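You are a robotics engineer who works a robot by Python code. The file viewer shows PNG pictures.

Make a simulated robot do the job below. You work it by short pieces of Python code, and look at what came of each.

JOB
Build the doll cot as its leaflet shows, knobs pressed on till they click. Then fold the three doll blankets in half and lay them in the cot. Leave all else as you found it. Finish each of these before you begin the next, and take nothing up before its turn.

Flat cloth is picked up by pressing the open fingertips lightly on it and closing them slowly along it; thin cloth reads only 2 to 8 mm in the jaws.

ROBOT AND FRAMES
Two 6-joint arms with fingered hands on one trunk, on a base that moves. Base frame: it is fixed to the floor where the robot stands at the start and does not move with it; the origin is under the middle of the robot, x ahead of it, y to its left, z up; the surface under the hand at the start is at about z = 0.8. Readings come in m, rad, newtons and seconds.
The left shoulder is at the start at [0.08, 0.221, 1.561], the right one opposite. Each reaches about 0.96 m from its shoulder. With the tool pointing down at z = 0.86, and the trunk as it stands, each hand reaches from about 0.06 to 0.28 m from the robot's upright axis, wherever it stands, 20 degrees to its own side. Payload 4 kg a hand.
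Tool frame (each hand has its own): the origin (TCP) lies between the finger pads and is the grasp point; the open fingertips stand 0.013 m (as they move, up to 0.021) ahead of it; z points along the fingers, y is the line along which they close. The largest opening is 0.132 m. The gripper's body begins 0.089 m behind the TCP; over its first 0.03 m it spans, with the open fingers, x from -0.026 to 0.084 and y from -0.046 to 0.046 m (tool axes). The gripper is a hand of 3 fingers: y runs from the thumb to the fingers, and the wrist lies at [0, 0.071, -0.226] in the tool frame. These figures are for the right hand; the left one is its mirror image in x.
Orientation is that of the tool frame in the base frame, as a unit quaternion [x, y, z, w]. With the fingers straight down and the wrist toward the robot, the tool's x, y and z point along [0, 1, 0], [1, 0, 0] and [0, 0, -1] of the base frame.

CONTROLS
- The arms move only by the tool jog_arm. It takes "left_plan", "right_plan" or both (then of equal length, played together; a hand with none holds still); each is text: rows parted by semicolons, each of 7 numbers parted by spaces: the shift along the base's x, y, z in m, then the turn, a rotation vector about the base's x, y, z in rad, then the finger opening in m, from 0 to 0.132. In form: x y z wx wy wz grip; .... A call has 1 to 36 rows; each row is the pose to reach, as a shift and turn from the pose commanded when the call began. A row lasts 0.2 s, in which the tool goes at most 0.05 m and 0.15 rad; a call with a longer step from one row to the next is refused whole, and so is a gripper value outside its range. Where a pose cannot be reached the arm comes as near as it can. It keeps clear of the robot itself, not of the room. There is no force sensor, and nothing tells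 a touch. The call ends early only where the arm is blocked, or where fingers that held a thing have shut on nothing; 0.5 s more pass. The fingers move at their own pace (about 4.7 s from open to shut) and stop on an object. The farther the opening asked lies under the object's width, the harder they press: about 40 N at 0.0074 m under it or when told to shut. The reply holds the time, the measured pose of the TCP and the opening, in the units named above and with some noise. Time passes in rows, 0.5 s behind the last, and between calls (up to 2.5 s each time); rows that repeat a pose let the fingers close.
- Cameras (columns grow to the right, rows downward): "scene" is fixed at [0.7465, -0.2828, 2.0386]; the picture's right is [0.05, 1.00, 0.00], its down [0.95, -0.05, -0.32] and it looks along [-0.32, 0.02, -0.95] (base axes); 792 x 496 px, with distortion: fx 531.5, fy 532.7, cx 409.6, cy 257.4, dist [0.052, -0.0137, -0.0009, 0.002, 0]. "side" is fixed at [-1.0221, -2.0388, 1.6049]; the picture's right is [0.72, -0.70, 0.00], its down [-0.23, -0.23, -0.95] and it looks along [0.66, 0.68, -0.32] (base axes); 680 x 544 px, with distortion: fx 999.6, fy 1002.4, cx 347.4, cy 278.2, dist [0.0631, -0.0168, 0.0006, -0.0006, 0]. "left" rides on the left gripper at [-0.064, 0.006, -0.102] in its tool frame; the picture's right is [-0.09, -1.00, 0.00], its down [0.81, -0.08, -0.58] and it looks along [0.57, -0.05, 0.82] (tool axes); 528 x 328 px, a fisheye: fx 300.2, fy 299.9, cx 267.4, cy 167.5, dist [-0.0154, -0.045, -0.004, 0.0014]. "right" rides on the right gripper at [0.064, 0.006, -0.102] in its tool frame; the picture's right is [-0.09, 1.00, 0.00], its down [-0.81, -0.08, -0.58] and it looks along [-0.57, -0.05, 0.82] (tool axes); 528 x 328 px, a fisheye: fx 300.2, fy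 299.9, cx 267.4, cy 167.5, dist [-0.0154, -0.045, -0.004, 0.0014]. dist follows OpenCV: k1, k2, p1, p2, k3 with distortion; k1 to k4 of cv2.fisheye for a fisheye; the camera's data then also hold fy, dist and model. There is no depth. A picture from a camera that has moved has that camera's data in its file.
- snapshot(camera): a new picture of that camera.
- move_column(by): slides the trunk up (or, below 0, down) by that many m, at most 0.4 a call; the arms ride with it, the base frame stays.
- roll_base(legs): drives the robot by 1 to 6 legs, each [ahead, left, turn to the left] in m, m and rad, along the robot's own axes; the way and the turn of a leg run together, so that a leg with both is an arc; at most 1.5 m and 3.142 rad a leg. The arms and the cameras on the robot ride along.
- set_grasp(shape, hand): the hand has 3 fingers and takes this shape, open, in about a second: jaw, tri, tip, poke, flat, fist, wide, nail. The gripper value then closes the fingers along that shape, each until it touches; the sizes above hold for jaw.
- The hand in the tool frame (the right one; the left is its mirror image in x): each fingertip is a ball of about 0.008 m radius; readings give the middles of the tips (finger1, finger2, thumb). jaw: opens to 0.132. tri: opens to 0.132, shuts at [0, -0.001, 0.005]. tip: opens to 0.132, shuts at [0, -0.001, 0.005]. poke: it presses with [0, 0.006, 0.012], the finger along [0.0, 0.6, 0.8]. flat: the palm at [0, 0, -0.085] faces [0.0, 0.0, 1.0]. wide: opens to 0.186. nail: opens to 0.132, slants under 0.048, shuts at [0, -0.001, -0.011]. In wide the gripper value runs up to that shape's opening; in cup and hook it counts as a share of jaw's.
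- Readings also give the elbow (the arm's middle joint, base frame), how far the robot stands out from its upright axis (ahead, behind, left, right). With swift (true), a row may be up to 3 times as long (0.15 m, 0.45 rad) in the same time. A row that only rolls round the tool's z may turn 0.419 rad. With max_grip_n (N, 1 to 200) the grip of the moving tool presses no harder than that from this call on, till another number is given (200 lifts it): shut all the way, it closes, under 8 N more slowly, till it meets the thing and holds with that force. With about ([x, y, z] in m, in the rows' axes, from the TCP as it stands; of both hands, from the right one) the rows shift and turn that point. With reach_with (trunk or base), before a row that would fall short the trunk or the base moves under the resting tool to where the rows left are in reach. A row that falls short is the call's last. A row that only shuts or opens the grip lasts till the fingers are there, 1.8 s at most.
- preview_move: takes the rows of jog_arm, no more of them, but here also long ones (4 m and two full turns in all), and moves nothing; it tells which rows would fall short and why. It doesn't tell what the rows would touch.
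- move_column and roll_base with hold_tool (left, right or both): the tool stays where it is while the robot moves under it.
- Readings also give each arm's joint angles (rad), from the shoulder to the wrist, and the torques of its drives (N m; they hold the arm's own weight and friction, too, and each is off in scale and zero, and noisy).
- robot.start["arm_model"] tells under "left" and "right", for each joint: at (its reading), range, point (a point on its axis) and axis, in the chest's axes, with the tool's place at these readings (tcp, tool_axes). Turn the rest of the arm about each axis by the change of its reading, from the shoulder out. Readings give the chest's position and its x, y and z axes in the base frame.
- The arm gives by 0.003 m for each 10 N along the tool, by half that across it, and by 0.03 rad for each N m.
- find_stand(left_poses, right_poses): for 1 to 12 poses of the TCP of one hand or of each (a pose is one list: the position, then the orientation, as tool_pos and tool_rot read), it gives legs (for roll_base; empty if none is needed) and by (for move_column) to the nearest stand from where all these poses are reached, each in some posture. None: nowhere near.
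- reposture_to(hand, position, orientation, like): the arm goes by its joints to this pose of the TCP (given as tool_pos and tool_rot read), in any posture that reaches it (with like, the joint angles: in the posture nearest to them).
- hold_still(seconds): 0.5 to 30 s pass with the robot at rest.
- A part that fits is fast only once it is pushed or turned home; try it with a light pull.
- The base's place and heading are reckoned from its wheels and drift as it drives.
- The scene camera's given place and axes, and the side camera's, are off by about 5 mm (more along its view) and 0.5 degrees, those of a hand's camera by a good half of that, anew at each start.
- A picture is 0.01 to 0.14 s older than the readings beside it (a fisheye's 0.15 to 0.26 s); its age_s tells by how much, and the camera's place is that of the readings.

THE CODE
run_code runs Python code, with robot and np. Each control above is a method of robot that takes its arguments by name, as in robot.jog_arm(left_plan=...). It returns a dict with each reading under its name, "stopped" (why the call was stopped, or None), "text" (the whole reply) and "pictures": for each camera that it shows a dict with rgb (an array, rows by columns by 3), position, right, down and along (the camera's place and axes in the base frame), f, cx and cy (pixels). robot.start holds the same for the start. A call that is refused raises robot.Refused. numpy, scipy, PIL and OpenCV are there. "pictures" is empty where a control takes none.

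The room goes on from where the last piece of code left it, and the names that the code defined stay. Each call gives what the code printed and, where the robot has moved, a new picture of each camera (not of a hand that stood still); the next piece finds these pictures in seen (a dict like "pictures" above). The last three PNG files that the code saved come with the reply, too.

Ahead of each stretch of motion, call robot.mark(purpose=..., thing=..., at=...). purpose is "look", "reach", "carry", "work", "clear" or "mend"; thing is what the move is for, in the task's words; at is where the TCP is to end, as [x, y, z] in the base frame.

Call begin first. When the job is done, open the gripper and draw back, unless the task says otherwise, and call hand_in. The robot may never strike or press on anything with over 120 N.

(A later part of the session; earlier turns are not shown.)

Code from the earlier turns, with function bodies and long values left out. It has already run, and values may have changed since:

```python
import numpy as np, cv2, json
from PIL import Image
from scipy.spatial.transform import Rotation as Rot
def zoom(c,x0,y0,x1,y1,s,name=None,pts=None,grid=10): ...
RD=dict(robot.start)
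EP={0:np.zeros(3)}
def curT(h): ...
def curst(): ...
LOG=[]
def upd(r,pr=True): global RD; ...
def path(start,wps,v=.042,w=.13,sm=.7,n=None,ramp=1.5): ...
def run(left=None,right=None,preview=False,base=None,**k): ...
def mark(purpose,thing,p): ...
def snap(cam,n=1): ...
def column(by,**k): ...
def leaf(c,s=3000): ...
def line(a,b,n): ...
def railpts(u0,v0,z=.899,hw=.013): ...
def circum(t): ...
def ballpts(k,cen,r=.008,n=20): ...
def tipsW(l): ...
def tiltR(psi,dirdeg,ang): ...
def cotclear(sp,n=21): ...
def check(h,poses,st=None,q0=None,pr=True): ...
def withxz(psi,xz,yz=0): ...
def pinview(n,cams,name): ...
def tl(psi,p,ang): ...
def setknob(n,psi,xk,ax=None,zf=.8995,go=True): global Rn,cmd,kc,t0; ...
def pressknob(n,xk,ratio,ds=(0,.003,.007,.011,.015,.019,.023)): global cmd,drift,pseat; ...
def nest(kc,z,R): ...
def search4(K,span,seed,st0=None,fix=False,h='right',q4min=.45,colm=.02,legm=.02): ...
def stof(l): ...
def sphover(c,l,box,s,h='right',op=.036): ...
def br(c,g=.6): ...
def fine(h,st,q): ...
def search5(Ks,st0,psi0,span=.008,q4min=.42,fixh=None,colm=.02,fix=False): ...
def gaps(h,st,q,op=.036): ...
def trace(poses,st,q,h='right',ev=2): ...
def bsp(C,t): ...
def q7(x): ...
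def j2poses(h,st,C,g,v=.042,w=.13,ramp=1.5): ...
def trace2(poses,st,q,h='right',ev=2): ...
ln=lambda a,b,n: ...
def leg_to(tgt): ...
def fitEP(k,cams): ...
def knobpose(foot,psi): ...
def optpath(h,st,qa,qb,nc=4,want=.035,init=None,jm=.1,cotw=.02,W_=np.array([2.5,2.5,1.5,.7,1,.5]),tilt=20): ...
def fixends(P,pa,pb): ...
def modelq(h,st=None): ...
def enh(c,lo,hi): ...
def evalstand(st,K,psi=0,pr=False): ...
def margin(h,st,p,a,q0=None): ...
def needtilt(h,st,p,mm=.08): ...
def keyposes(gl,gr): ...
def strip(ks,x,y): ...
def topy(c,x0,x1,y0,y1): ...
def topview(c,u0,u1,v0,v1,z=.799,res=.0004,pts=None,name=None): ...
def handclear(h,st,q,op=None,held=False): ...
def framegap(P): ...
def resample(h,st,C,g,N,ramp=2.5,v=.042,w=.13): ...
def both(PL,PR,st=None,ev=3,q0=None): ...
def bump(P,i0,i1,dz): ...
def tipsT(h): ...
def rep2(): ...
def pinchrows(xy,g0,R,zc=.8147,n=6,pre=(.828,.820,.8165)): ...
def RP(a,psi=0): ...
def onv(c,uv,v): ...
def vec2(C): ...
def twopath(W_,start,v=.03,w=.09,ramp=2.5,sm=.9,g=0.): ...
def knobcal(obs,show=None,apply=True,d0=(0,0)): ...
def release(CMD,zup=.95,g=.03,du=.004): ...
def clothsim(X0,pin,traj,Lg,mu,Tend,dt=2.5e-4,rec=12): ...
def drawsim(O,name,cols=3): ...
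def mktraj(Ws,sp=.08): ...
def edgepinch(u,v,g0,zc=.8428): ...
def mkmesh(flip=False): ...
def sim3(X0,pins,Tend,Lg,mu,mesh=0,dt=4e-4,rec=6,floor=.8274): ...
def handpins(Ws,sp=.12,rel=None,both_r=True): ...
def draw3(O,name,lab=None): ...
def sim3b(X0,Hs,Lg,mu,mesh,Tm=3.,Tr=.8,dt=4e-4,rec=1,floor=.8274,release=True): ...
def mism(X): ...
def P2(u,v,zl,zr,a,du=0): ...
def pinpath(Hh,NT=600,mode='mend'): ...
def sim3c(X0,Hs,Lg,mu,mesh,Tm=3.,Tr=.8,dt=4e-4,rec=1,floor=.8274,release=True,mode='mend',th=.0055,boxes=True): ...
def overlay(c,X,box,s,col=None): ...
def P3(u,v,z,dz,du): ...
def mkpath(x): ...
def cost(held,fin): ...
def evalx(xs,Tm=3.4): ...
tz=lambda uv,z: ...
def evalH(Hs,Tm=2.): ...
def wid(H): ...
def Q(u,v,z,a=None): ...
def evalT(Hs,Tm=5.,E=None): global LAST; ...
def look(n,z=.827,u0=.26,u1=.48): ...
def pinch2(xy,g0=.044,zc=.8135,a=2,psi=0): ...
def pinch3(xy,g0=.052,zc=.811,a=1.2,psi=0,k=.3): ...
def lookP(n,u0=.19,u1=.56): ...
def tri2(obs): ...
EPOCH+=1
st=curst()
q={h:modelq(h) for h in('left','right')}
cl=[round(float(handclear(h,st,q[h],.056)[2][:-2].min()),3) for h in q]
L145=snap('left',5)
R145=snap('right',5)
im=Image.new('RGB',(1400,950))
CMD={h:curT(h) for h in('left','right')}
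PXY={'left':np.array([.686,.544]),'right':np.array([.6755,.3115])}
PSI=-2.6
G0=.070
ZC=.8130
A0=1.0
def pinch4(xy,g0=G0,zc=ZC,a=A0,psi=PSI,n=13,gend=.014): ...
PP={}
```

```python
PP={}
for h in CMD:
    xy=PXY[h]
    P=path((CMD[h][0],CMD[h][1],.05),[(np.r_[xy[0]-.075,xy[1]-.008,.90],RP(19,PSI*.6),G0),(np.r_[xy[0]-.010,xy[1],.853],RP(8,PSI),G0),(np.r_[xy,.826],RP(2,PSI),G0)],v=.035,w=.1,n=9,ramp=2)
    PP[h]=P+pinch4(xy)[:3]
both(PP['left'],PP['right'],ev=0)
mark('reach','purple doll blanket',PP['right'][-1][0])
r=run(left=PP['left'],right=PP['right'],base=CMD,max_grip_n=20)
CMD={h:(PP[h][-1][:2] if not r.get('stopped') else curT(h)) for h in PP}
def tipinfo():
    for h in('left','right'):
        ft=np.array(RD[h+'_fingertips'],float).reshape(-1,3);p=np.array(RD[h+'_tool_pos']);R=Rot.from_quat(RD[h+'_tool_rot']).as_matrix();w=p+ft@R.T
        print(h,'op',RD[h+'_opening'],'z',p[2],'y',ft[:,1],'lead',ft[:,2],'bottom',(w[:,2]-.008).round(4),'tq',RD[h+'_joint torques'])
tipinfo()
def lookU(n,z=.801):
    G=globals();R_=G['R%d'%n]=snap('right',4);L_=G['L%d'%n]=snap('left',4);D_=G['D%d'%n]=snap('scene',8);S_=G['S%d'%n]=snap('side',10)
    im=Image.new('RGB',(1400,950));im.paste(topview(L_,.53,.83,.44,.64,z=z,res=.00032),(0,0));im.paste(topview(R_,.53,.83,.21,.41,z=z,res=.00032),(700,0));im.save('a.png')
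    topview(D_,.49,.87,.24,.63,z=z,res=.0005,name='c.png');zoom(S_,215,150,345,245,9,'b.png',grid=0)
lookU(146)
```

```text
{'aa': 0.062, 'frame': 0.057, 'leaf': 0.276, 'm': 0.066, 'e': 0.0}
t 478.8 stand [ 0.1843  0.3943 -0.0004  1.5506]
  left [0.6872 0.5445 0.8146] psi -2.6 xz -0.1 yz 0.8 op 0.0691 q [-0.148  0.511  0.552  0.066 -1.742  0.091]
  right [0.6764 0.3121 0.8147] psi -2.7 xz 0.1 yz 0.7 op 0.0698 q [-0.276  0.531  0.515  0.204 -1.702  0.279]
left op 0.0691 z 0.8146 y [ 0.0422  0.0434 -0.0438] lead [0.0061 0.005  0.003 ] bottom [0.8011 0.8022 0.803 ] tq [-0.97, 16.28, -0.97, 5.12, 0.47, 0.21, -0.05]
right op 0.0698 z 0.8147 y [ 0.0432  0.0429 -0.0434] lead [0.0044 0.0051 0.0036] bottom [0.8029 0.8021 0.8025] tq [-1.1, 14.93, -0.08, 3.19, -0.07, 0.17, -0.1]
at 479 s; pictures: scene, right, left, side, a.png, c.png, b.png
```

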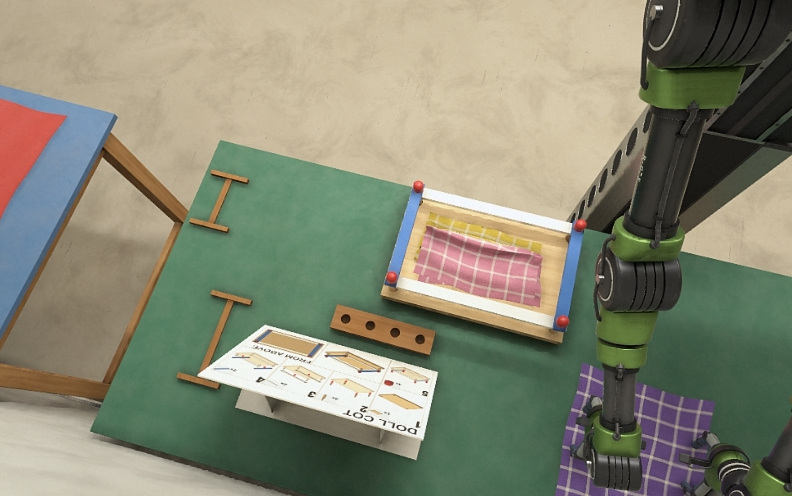

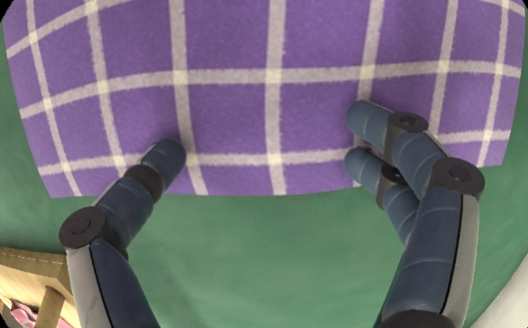

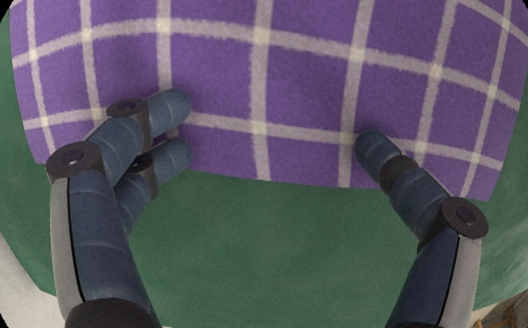

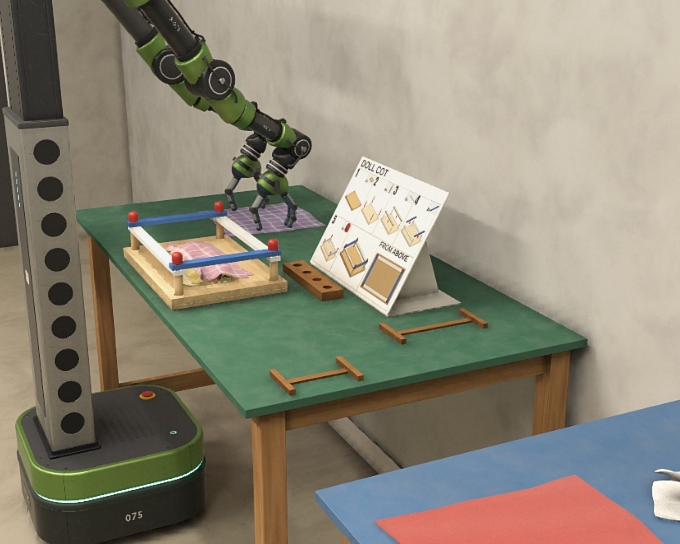

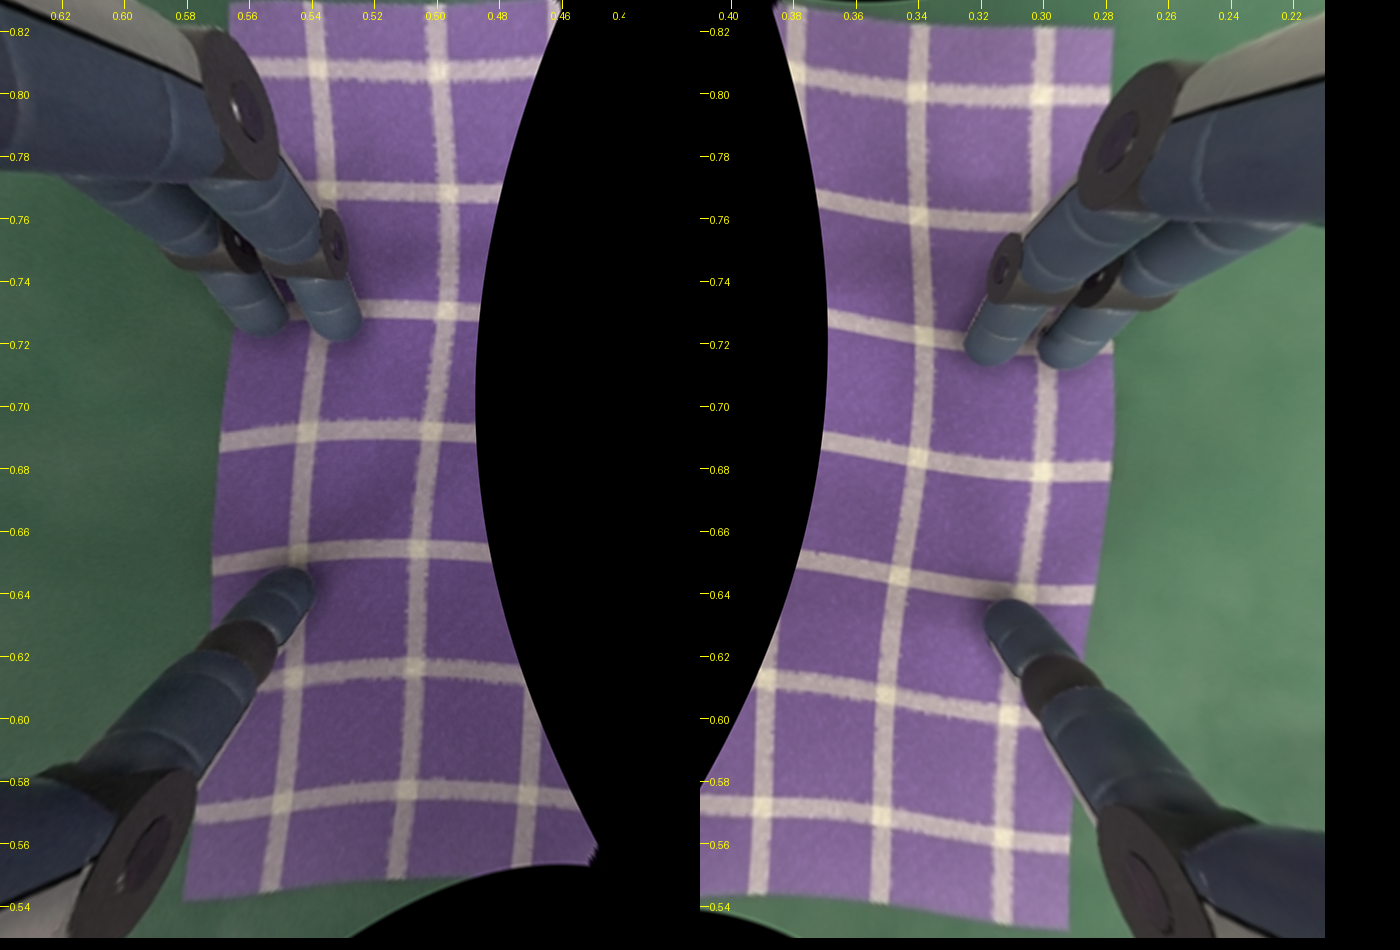

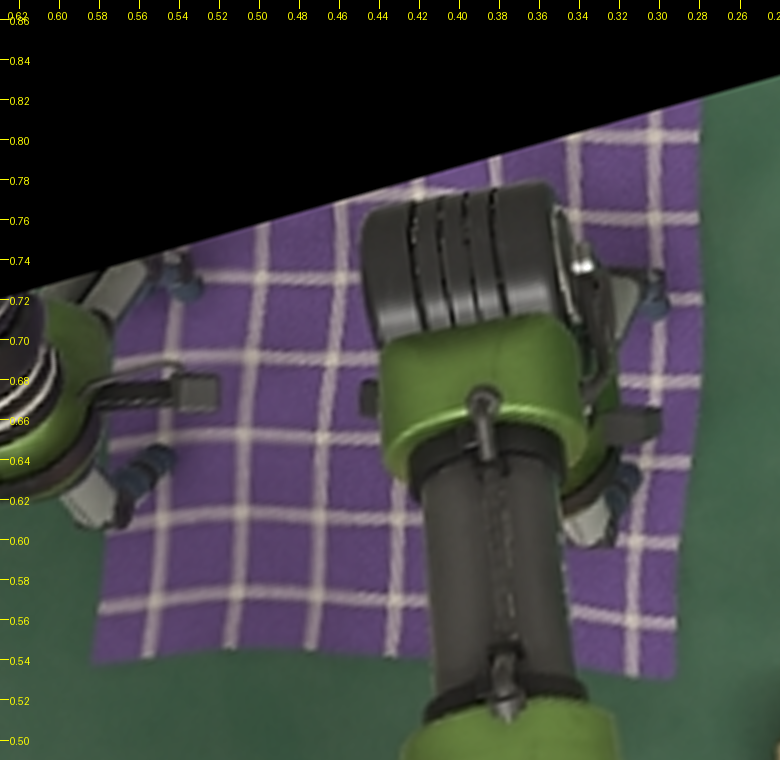

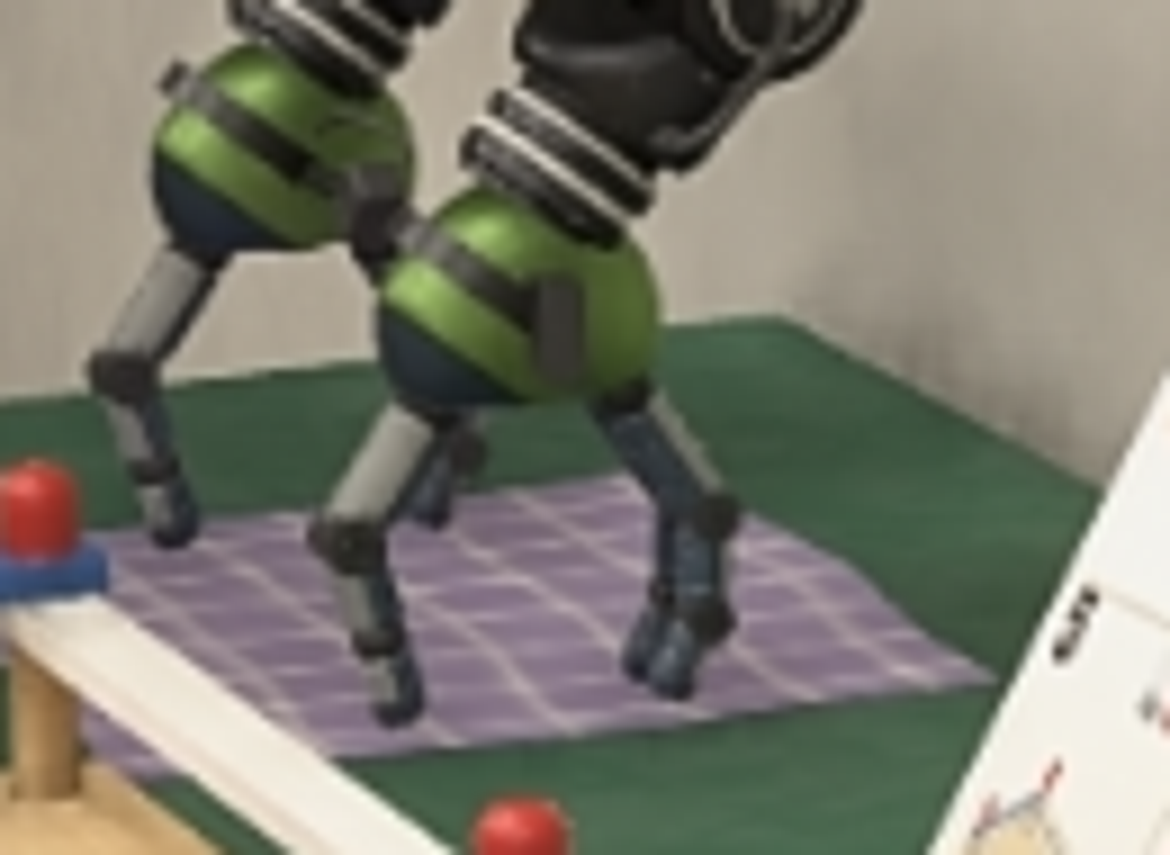

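```python
PP={}
for h in CMD:
    xy=PXY[h];n=13
    P=[(np.r_[xy,ZC],RP(A0+.9*(i+1)/n,PSI),gg) for i,gg in enumerate(np.linspace(G0,.014,n+1)[1:])]
    PP[h]=P+[(np.r_[xy,ZC+dz],RP(A0+.9,PSI),0.) for dz in(.0003,.001,.0016,.002)]
mark('work','purple doll blanket',PP['right'][-1][0])
r=run(left=PP['left'],right=PP['right'],base=CMD,max_grip_n=20)
CMD={h:(PP[h][-1][:2] if not r.get('stopped') else curT(h)) for h in PP}
tipinfo();lookU(147)
```

```text
t 482.9 stand [ 0.186   0.3943 -0.0005  1.5504]
  left [0.6867 0.5444 0.8131] psi -2.6 xz 0.2 yz 1.8 op 0.004 q [-0.152  0.476  0.614  0.063 -1.751  0.098]
  right [0.6762 0.3121 0.8134] psi -2.7 xz 0.1 yz 1.5 op 0.0081 q [-0.278  0.499  0.572  0.202 -1.71   0.284]
left op 0.004 z 0.8131 y [ 0.0043  0.004  -0.0002] lead [ 0.0018  0.0014 -0.0011] bottom [0.8034 0.8039 0.8062] tq [-0.65, 17.75, -1.0, 6.49, 0.16, -0.53, 0.07]
right op 0.0081 z 0.8134 y [ 0.0081  0.0075 -0.0036] lead [ 0.0029  0.0022 -0.0006] bottom [0.8027 0.8034 0.8059] tq [-0.97, 16.74, -0.13, 4.39, -0.04, -0.48, -0.09]
at 483 s; pictures: scene, right, left, side, a.png, c.png, b.png
```

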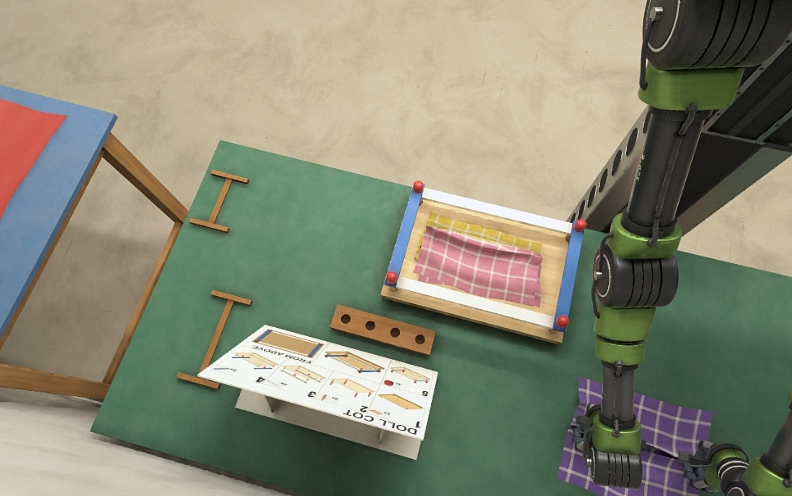

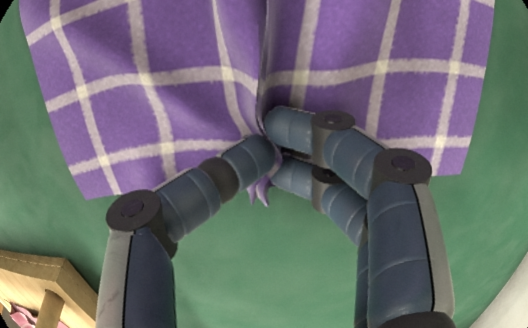

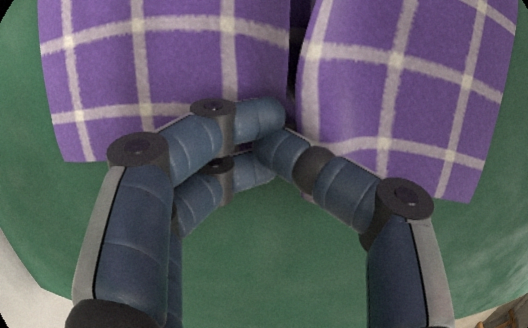

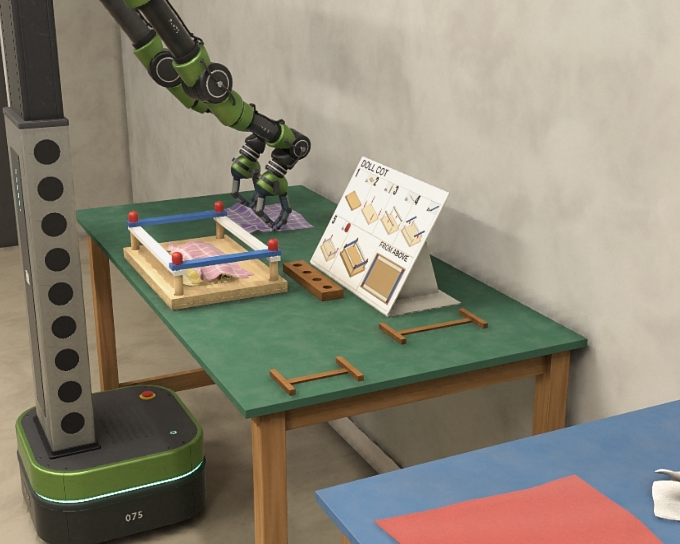

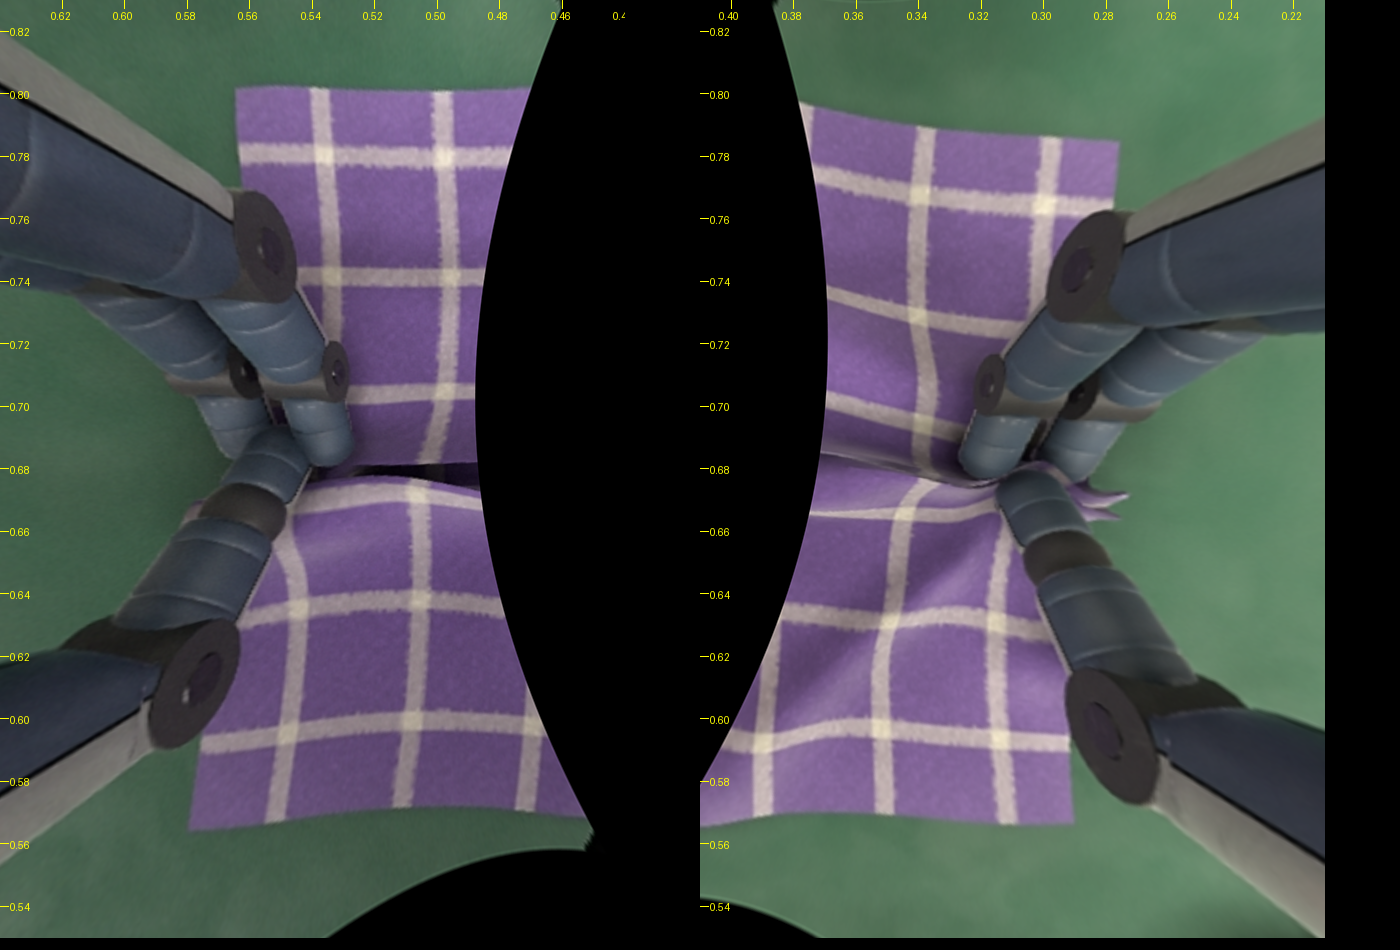

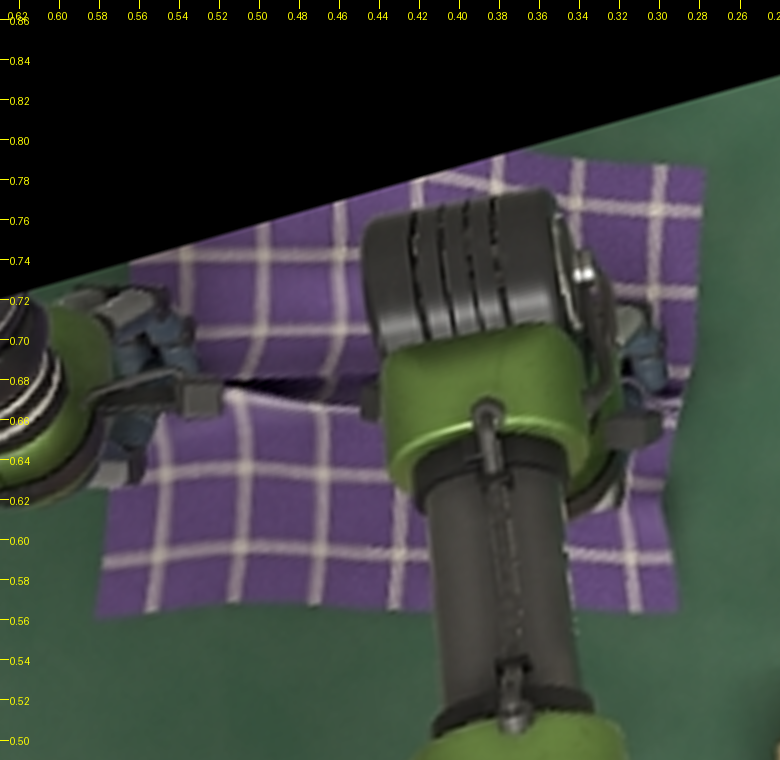

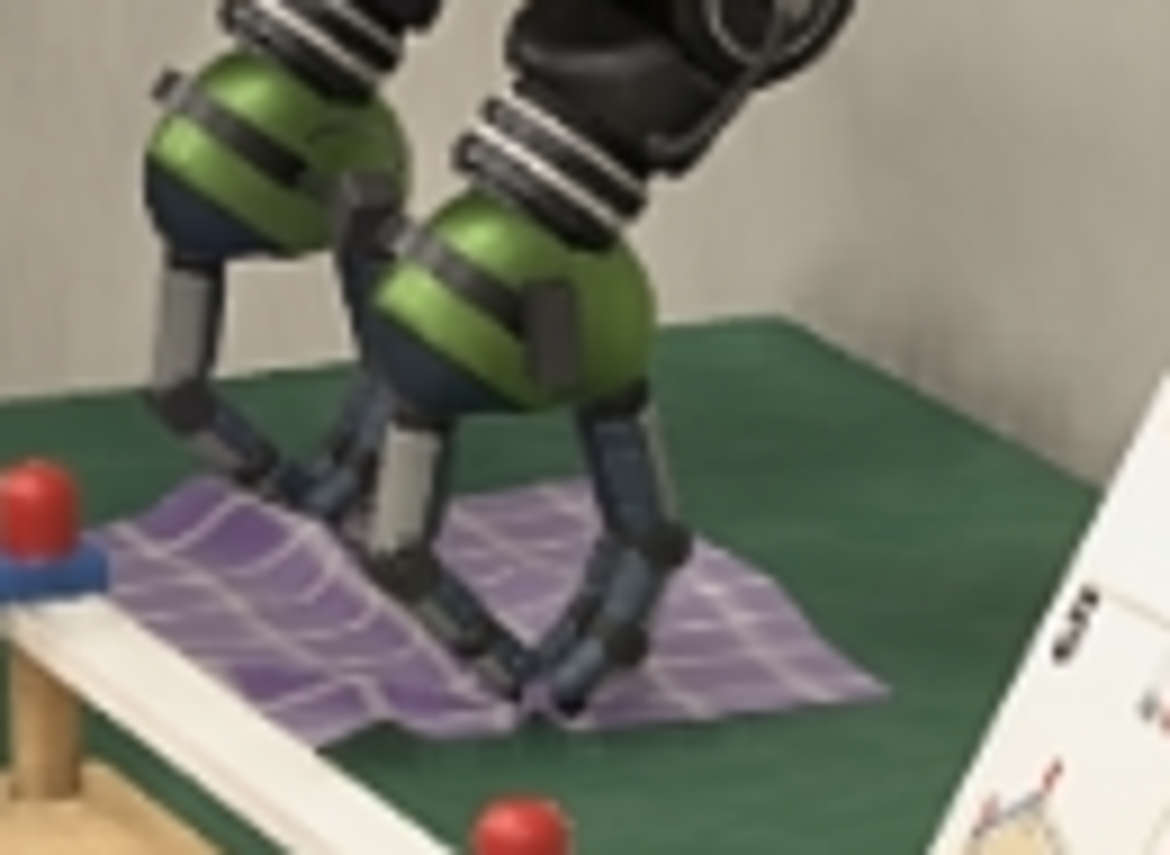

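```python
zoom(L147,170,0,400,220,5,'a.png',grid=0);zoom(R147,150,0,380,220,5,'b.png',grid=0);zoom(D147,560,400,720,496,9,'c.png',grid=0)
```

```text
at 483 s; pictures: a.png, b.png, c.png
```

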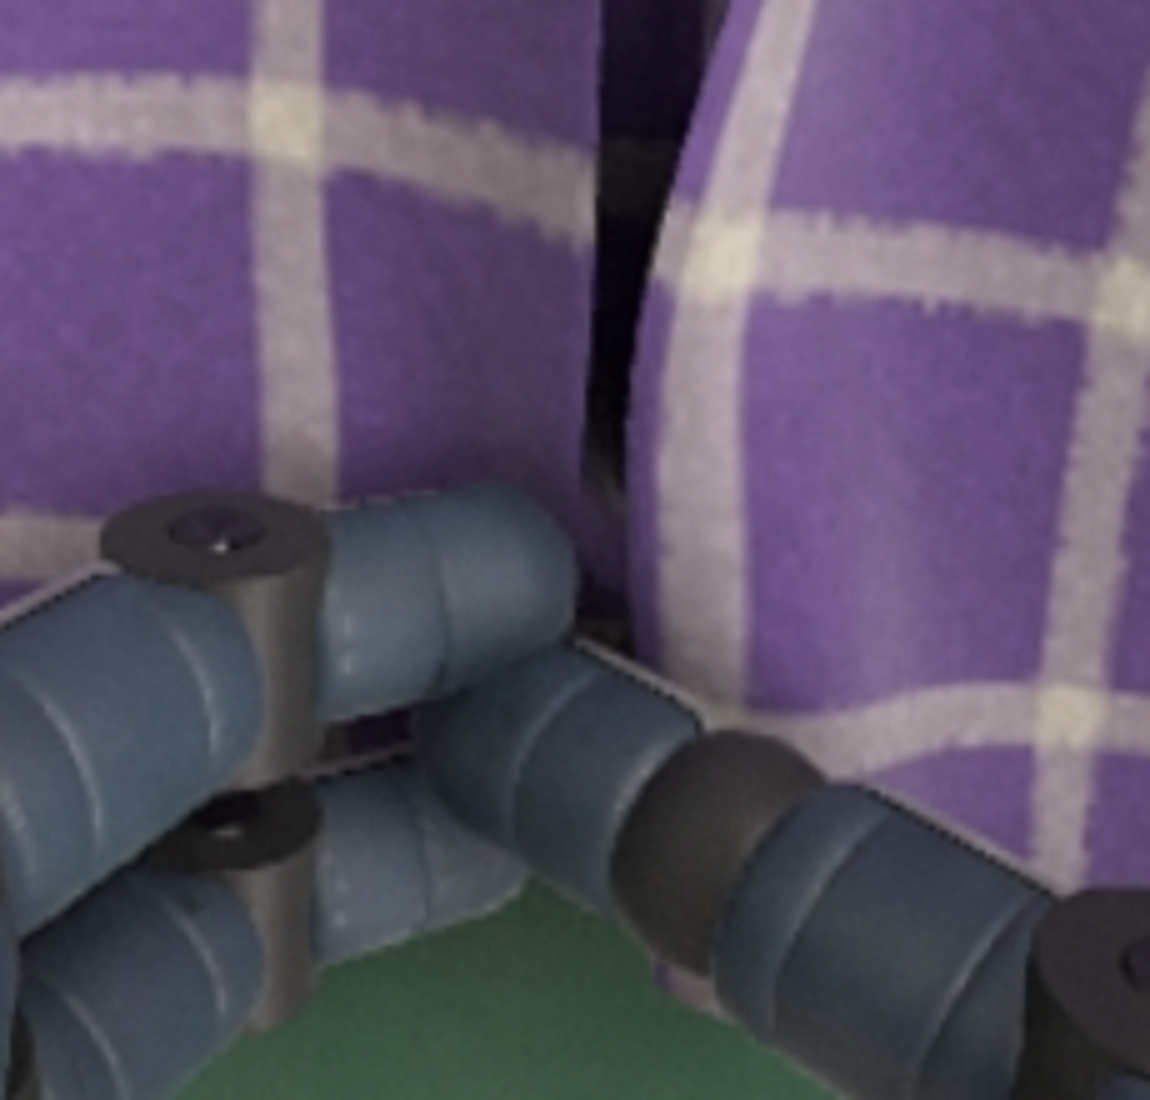

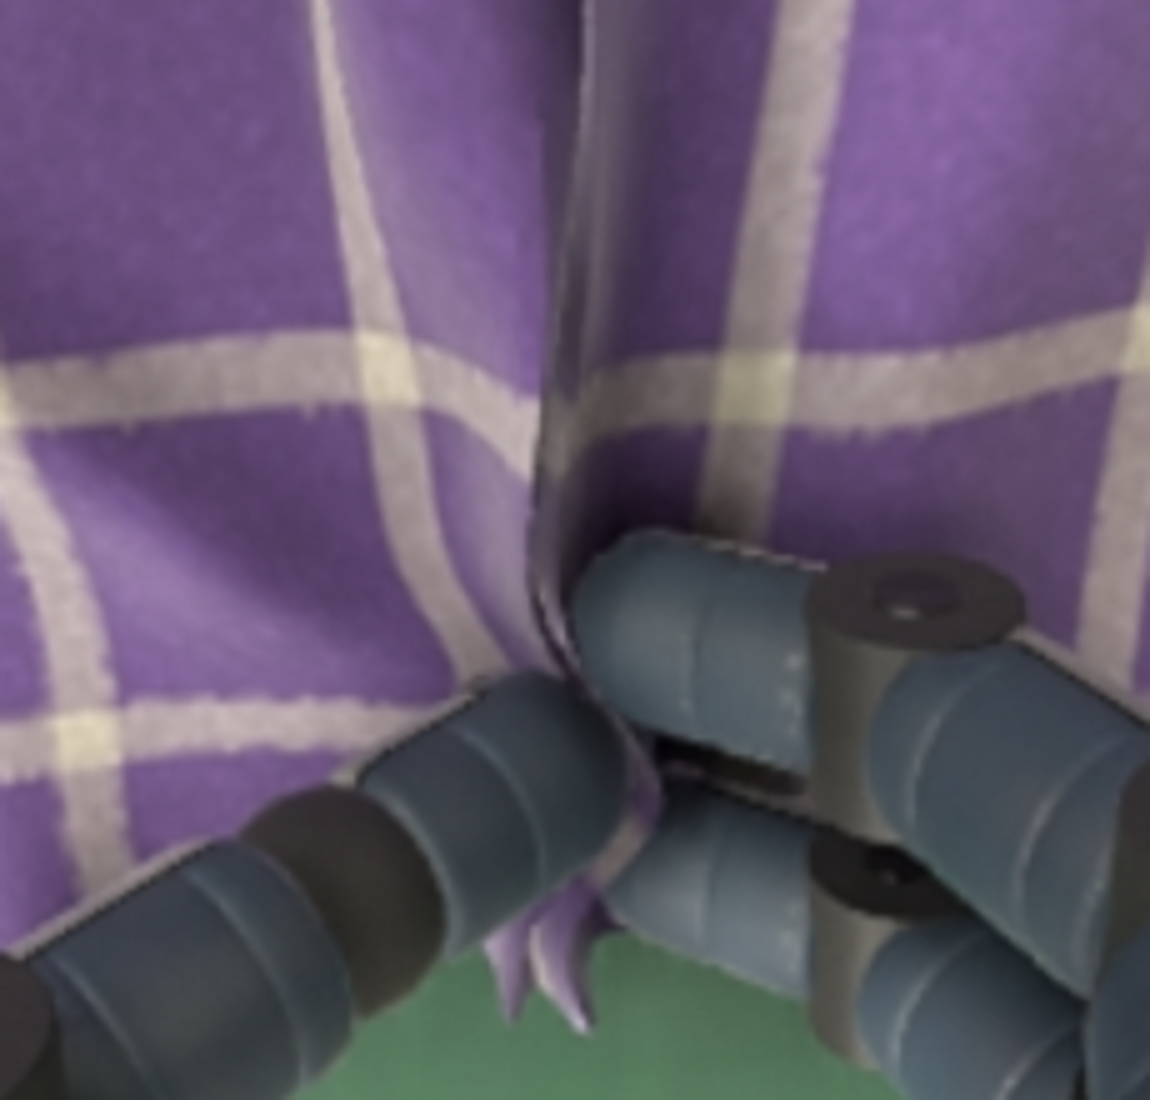

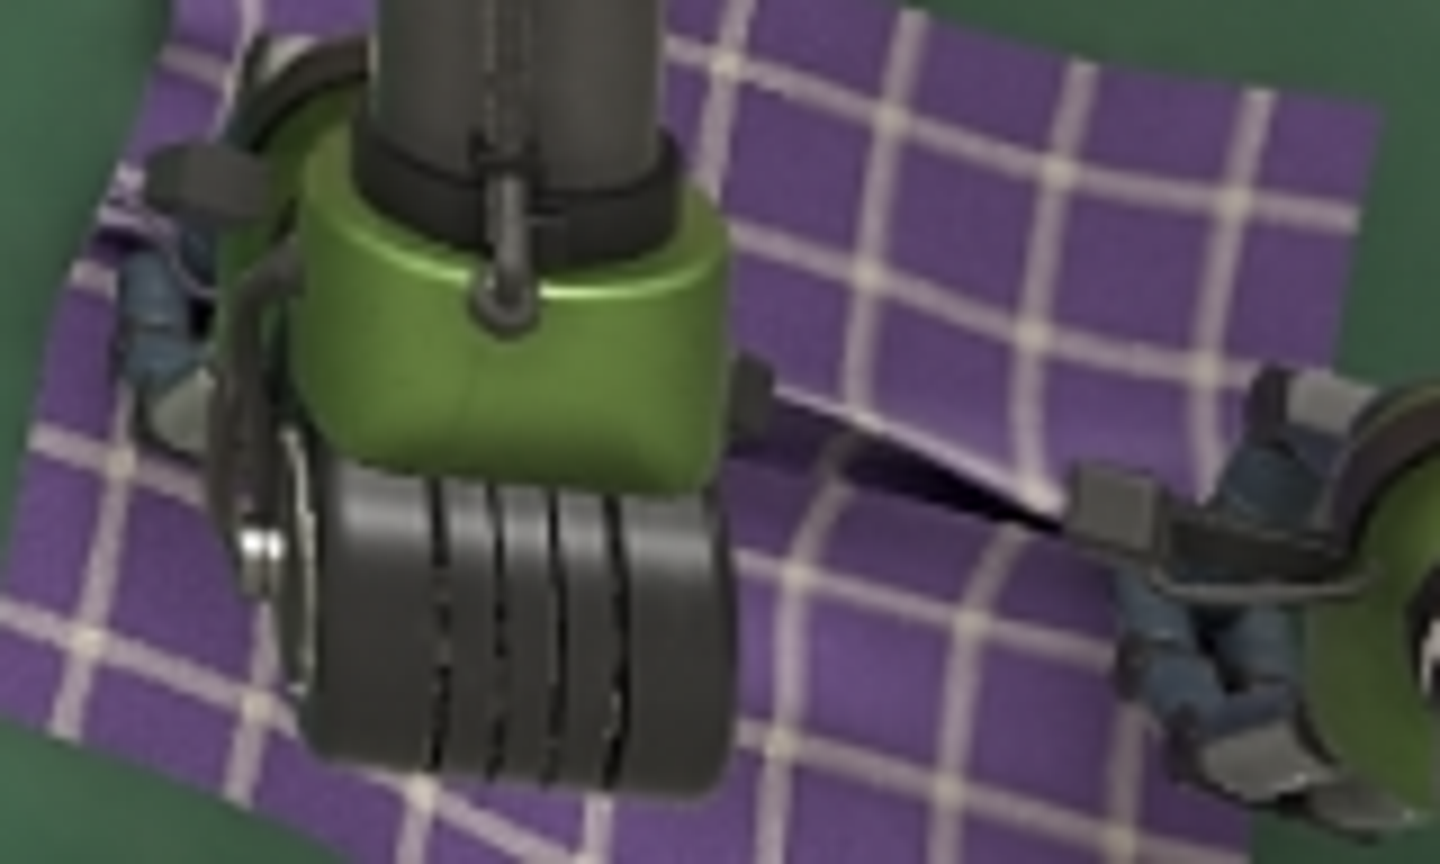

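```python
PP={h:[(np.r_[PXY[h]-[.001*i,0],z],RP(a,PSI),0.) for i,(z,a) in enumerate(((.819,2.3),(.828,3.2),(.839,4.6),(.847,5.6),(.85,6)))] for h in CMD}
mark('work','purple doll blanket',PP['right'][-1][0])
r=run(left=PP['left'],right=PP['right'],base=CMD,max_grip_n=20)
CMD={h:(PP[h][-1][:2] if not r.get('stopped') else curT(h)) for h in PP}
tipinfo();lookU(148)
```

```text
STOPPED stopped in row 5 (left hand): the held thing left the tool; the commanded pose is now the measured one time_s: 484.5
left_tool_pos: [0.8247, 0.3026, 0.8488]
left_tool_rot: [0.823, 0.566, 0.03, 0.043]
left_opening: 0.0
left_shape: jaw
left_fingertips: [[-0.0111, 0.0044, 0.0038], [0.0121, 0.0043, 0.0037], [-0.0004, -0.002, 0.0017]]
left_joint angles: [-0.154, 0.304, 0.0, 1.016, 0.063, -1.906, 0.112]
left_joint torques: [-0.56, 15.52, -0.83, 8.41, 0.16, -0.53, 0.1]
left_elbow: [0.579, 0.434, 1.204]
ri
t 484.5 stand [ 0.1856  0.3944 -0.0005  1.5504]
  left [0.6822 0.545  0.8488] psi -2.6 xz 0.0 yz 6.0 op 0.0 q [-0.154  0.304  1.016  0.063 -1.906  0.112]
  right [0.672  0.3123 0.8493] psi -2.6 xz -0.1 yz 6.0 op 0.007 q [-0.293  0.319  0.995  0.195 -1.873  0.346]
left op 0.0 z 0.8488 y [ 0.0044  0.0043 -0.002 ] lead [0.0038 0.0037 0.0017] bottom [0.8375 0.8376 0.8389] tq [-0.56, 15.52, -0.83, 8.41, 0.16, -0.53, 0.1]
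right op 0.007 z 0.8493 y [ 0.0081  0.0086 -0.0036] lead [ 0.0029  0.0044 -0.0006] bottom [0.8392 0.8379 0.8415] tq [-0.37, 13.81, -0.3, 5.72, -0.03, -0.61, -0.09]
at 485 s; pictures: scene, right, left, side, a.png, c.png, b.png
```

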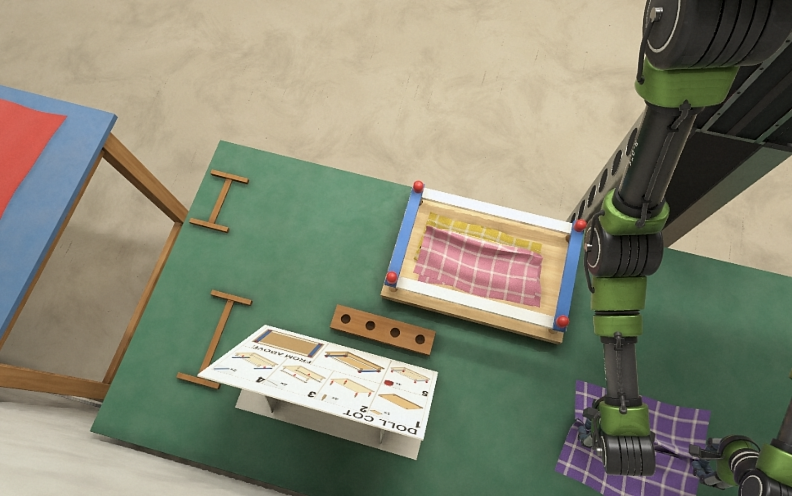

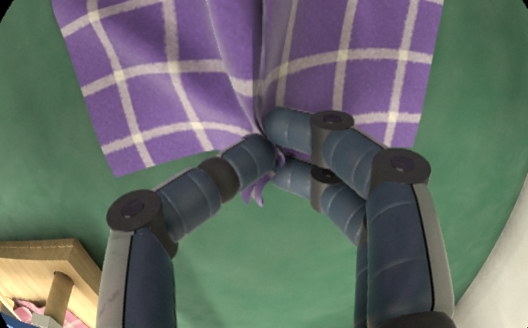

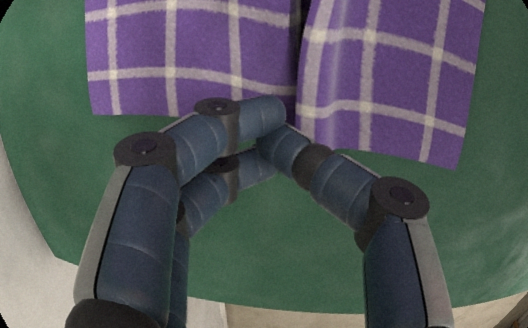

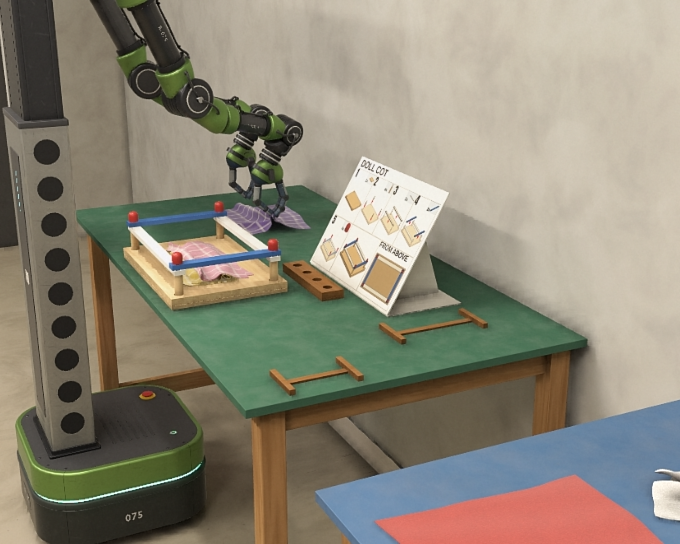

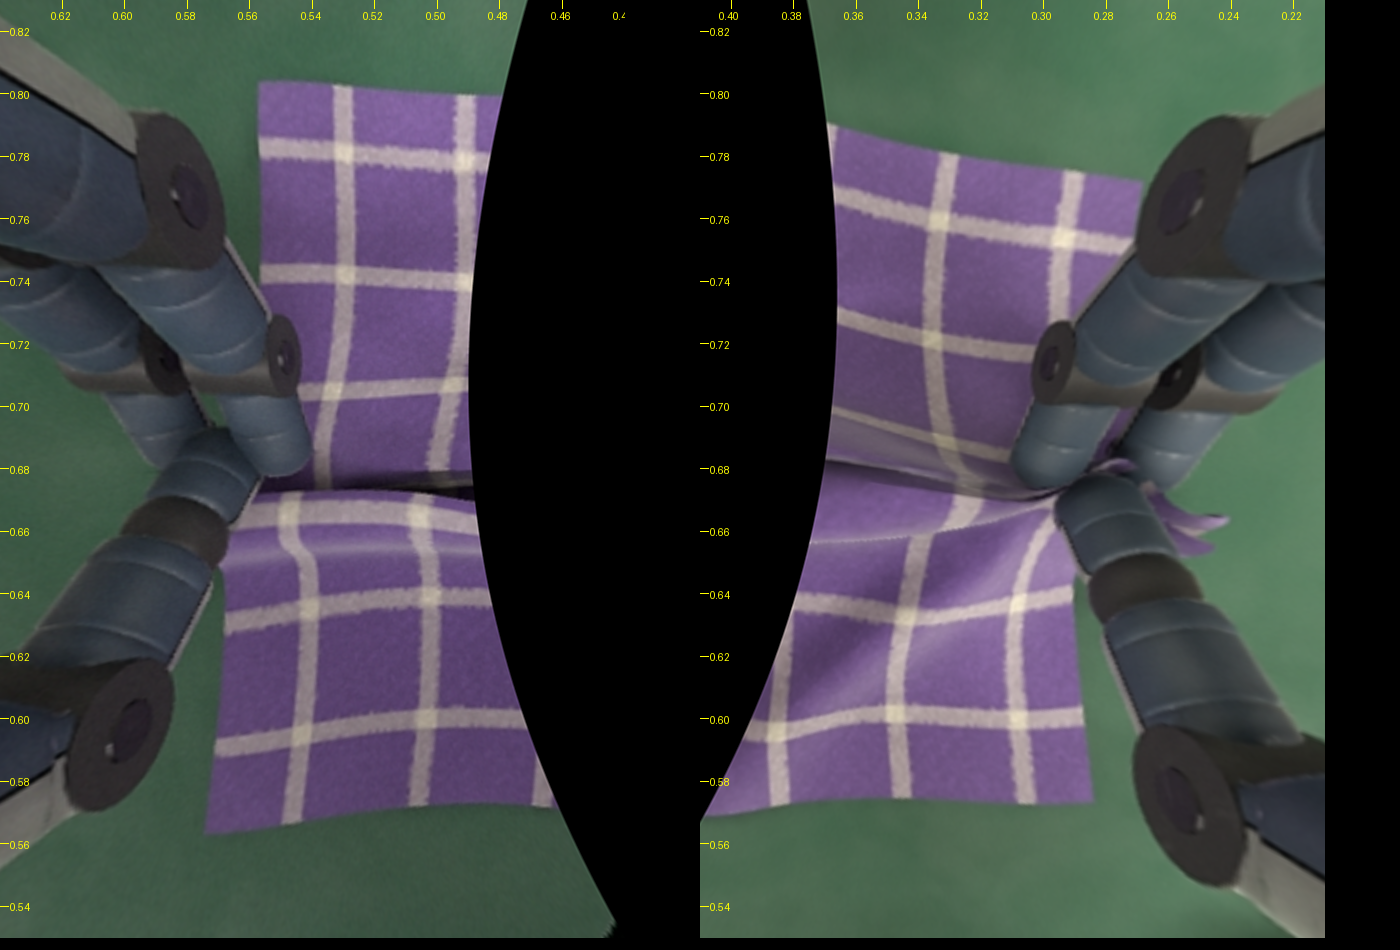

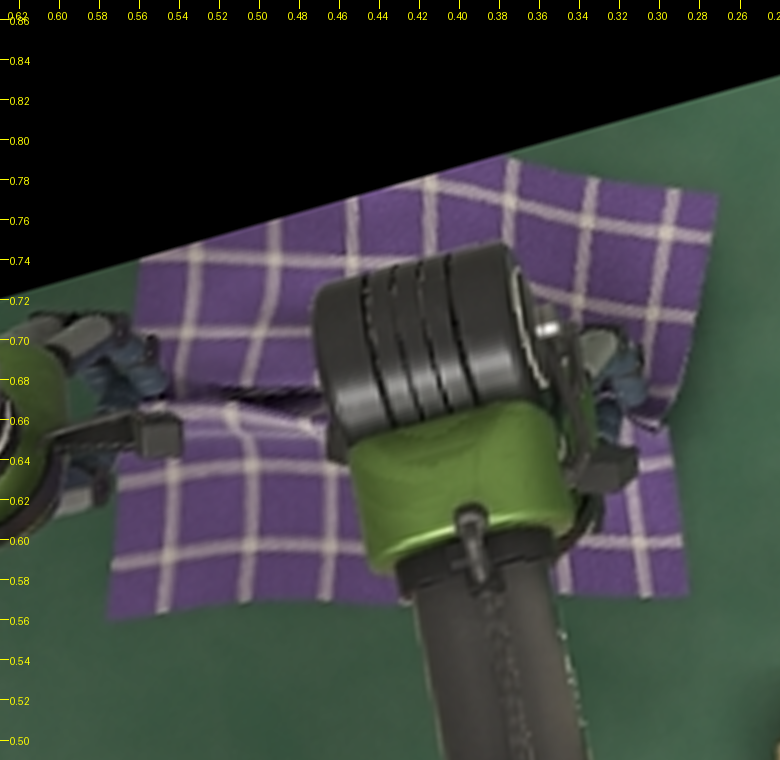

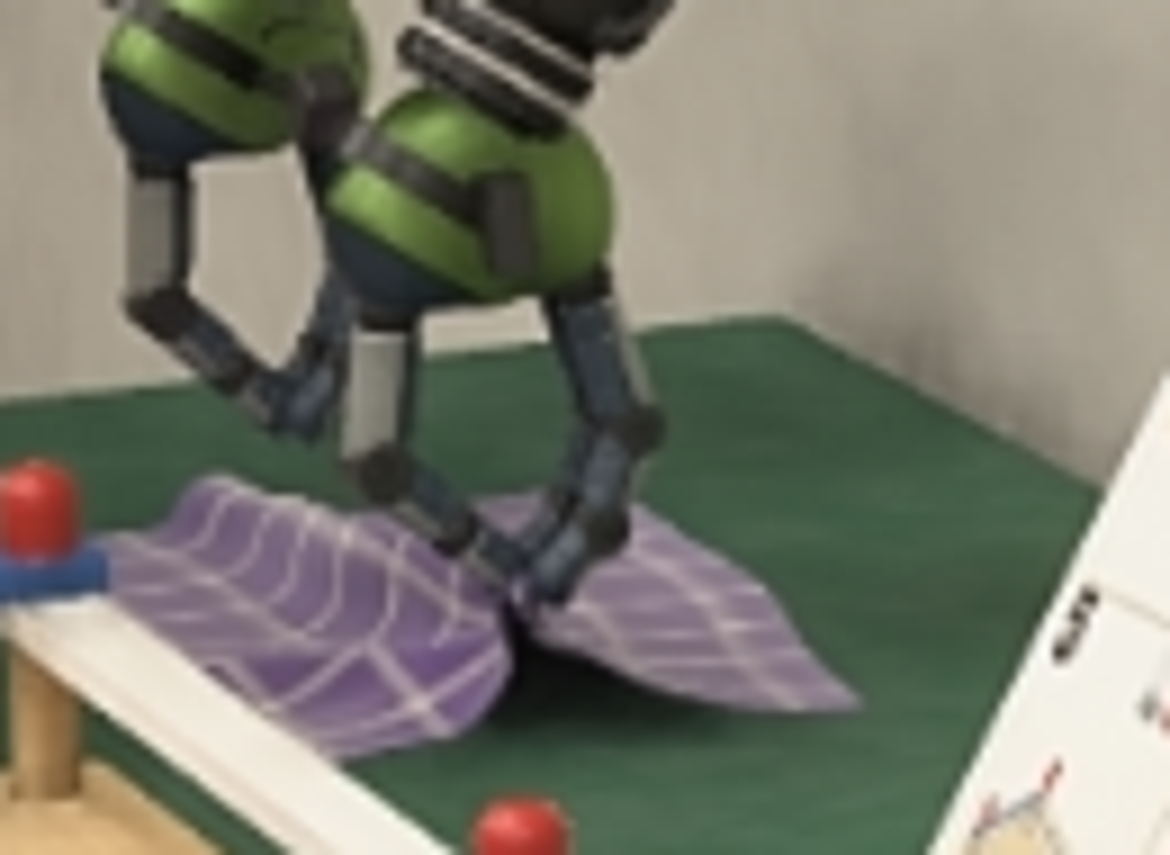

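```python
CMD={h:curT(h) for h in CMD}
cL=np.array([.6725,.536]);cR=np.array([.671,.3115])
PL=[];PR=[]
zl=[.849,.849,.849,.849,.849,.848,.846,.840,.832,.824,.8175,.8138,.813];al=[6,6,6,6,6,5.8,5.5,4.6,3.4,2.2,1.2,.9,.9]
zr=[.846,.838,.828,.821,.8195,.8195,.8195,.8195,.8195,.819,.8175,.8138,.813];ar=[5.5,4.4,3,2,1.6,1.5,1.4,1.3,1.2,1.1,1,.9,.9]
gr=[0,0,0,0,.044,.044,.044,.044,.044,.044,.044,.044,.044]
for i in range(13):
    s=min(1,(i+1)/7);PL.append((np.r_[CMD['left'][0][:2]*(1-s)+cL*s,zl[i]],RP(al[i],PSI),.054))
    s=min(1,(i+1)/4);PR.append((np.r_[CMD['right'][0][:2]*(1-s)+cR*s,zr[i]],RP(ar[i],PSI),gr[i]))
n=15
for i in range(n):
    s=(i+1)/n
    PL.append((np.r_[cL+[.006*s,0],.813],RP(.9-.3*s,PSI),.054+(.114-.054)*s));PR.append((np.r_[cR+[.002*s,0],.813],RP(.9-.3*s,PSI),.044+(.124-.044)*s))
both(PL,PR,ev=0)
mark('mend','purple doll blanket',PR[-1][0])
r=run(left=PL,right=PR,base=CMD,max_grip_n=20)
PP={'left':PL,'right':PR}
CMD={h:(PP[h][-1][:2] if not r.get('stopped') else curT(h)) for h in PP}
tipinfo();lookU(149)
```

```text
{'aa': 0.055, 'frame': 0.133, 'leaf': 0.277, 'm': 0.1, 'e': 0.0}
t 491.7 stand [ 0.1851  0.3941 -0.0004  1.5504]
  left [0.6785 0.5357 0.8133] psi -2.6 xz -0.0 yz 0.8 op 0.1157 q [-0.169  0.466  0.625  0.079 -1.768  0.112]
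  right [0.673  0.3112 0.8136] psi -2.7 xz 0.2 yz 0.3 op 0.1262 q [-0.274  0.52   0.531  0.206 -1.712  0.278]
left op 0.1157 z 0.8133 y [ 0.0645  0.064  -0.0702] lead [0.0056 0.006  0.003 ] bottom [0.8006 0.8002 0.8013] tq [-0.52, 17.84, -0.78, 5.87, -0.05, -0.12, 0.12]
right op 0.1262 z 0.8136 y [ 0.0701  0.0711 -0.0738] lead [0.0049 0.0052 0.0044] bottom [0.8011 0.8007 0.8008] tq [-1.48, 15.0, -0.45, 2.98, -0.07, -0.46, -0.09]
at 492 s; pictures: scene, right, left, side, a.png, c.png, b.png
```

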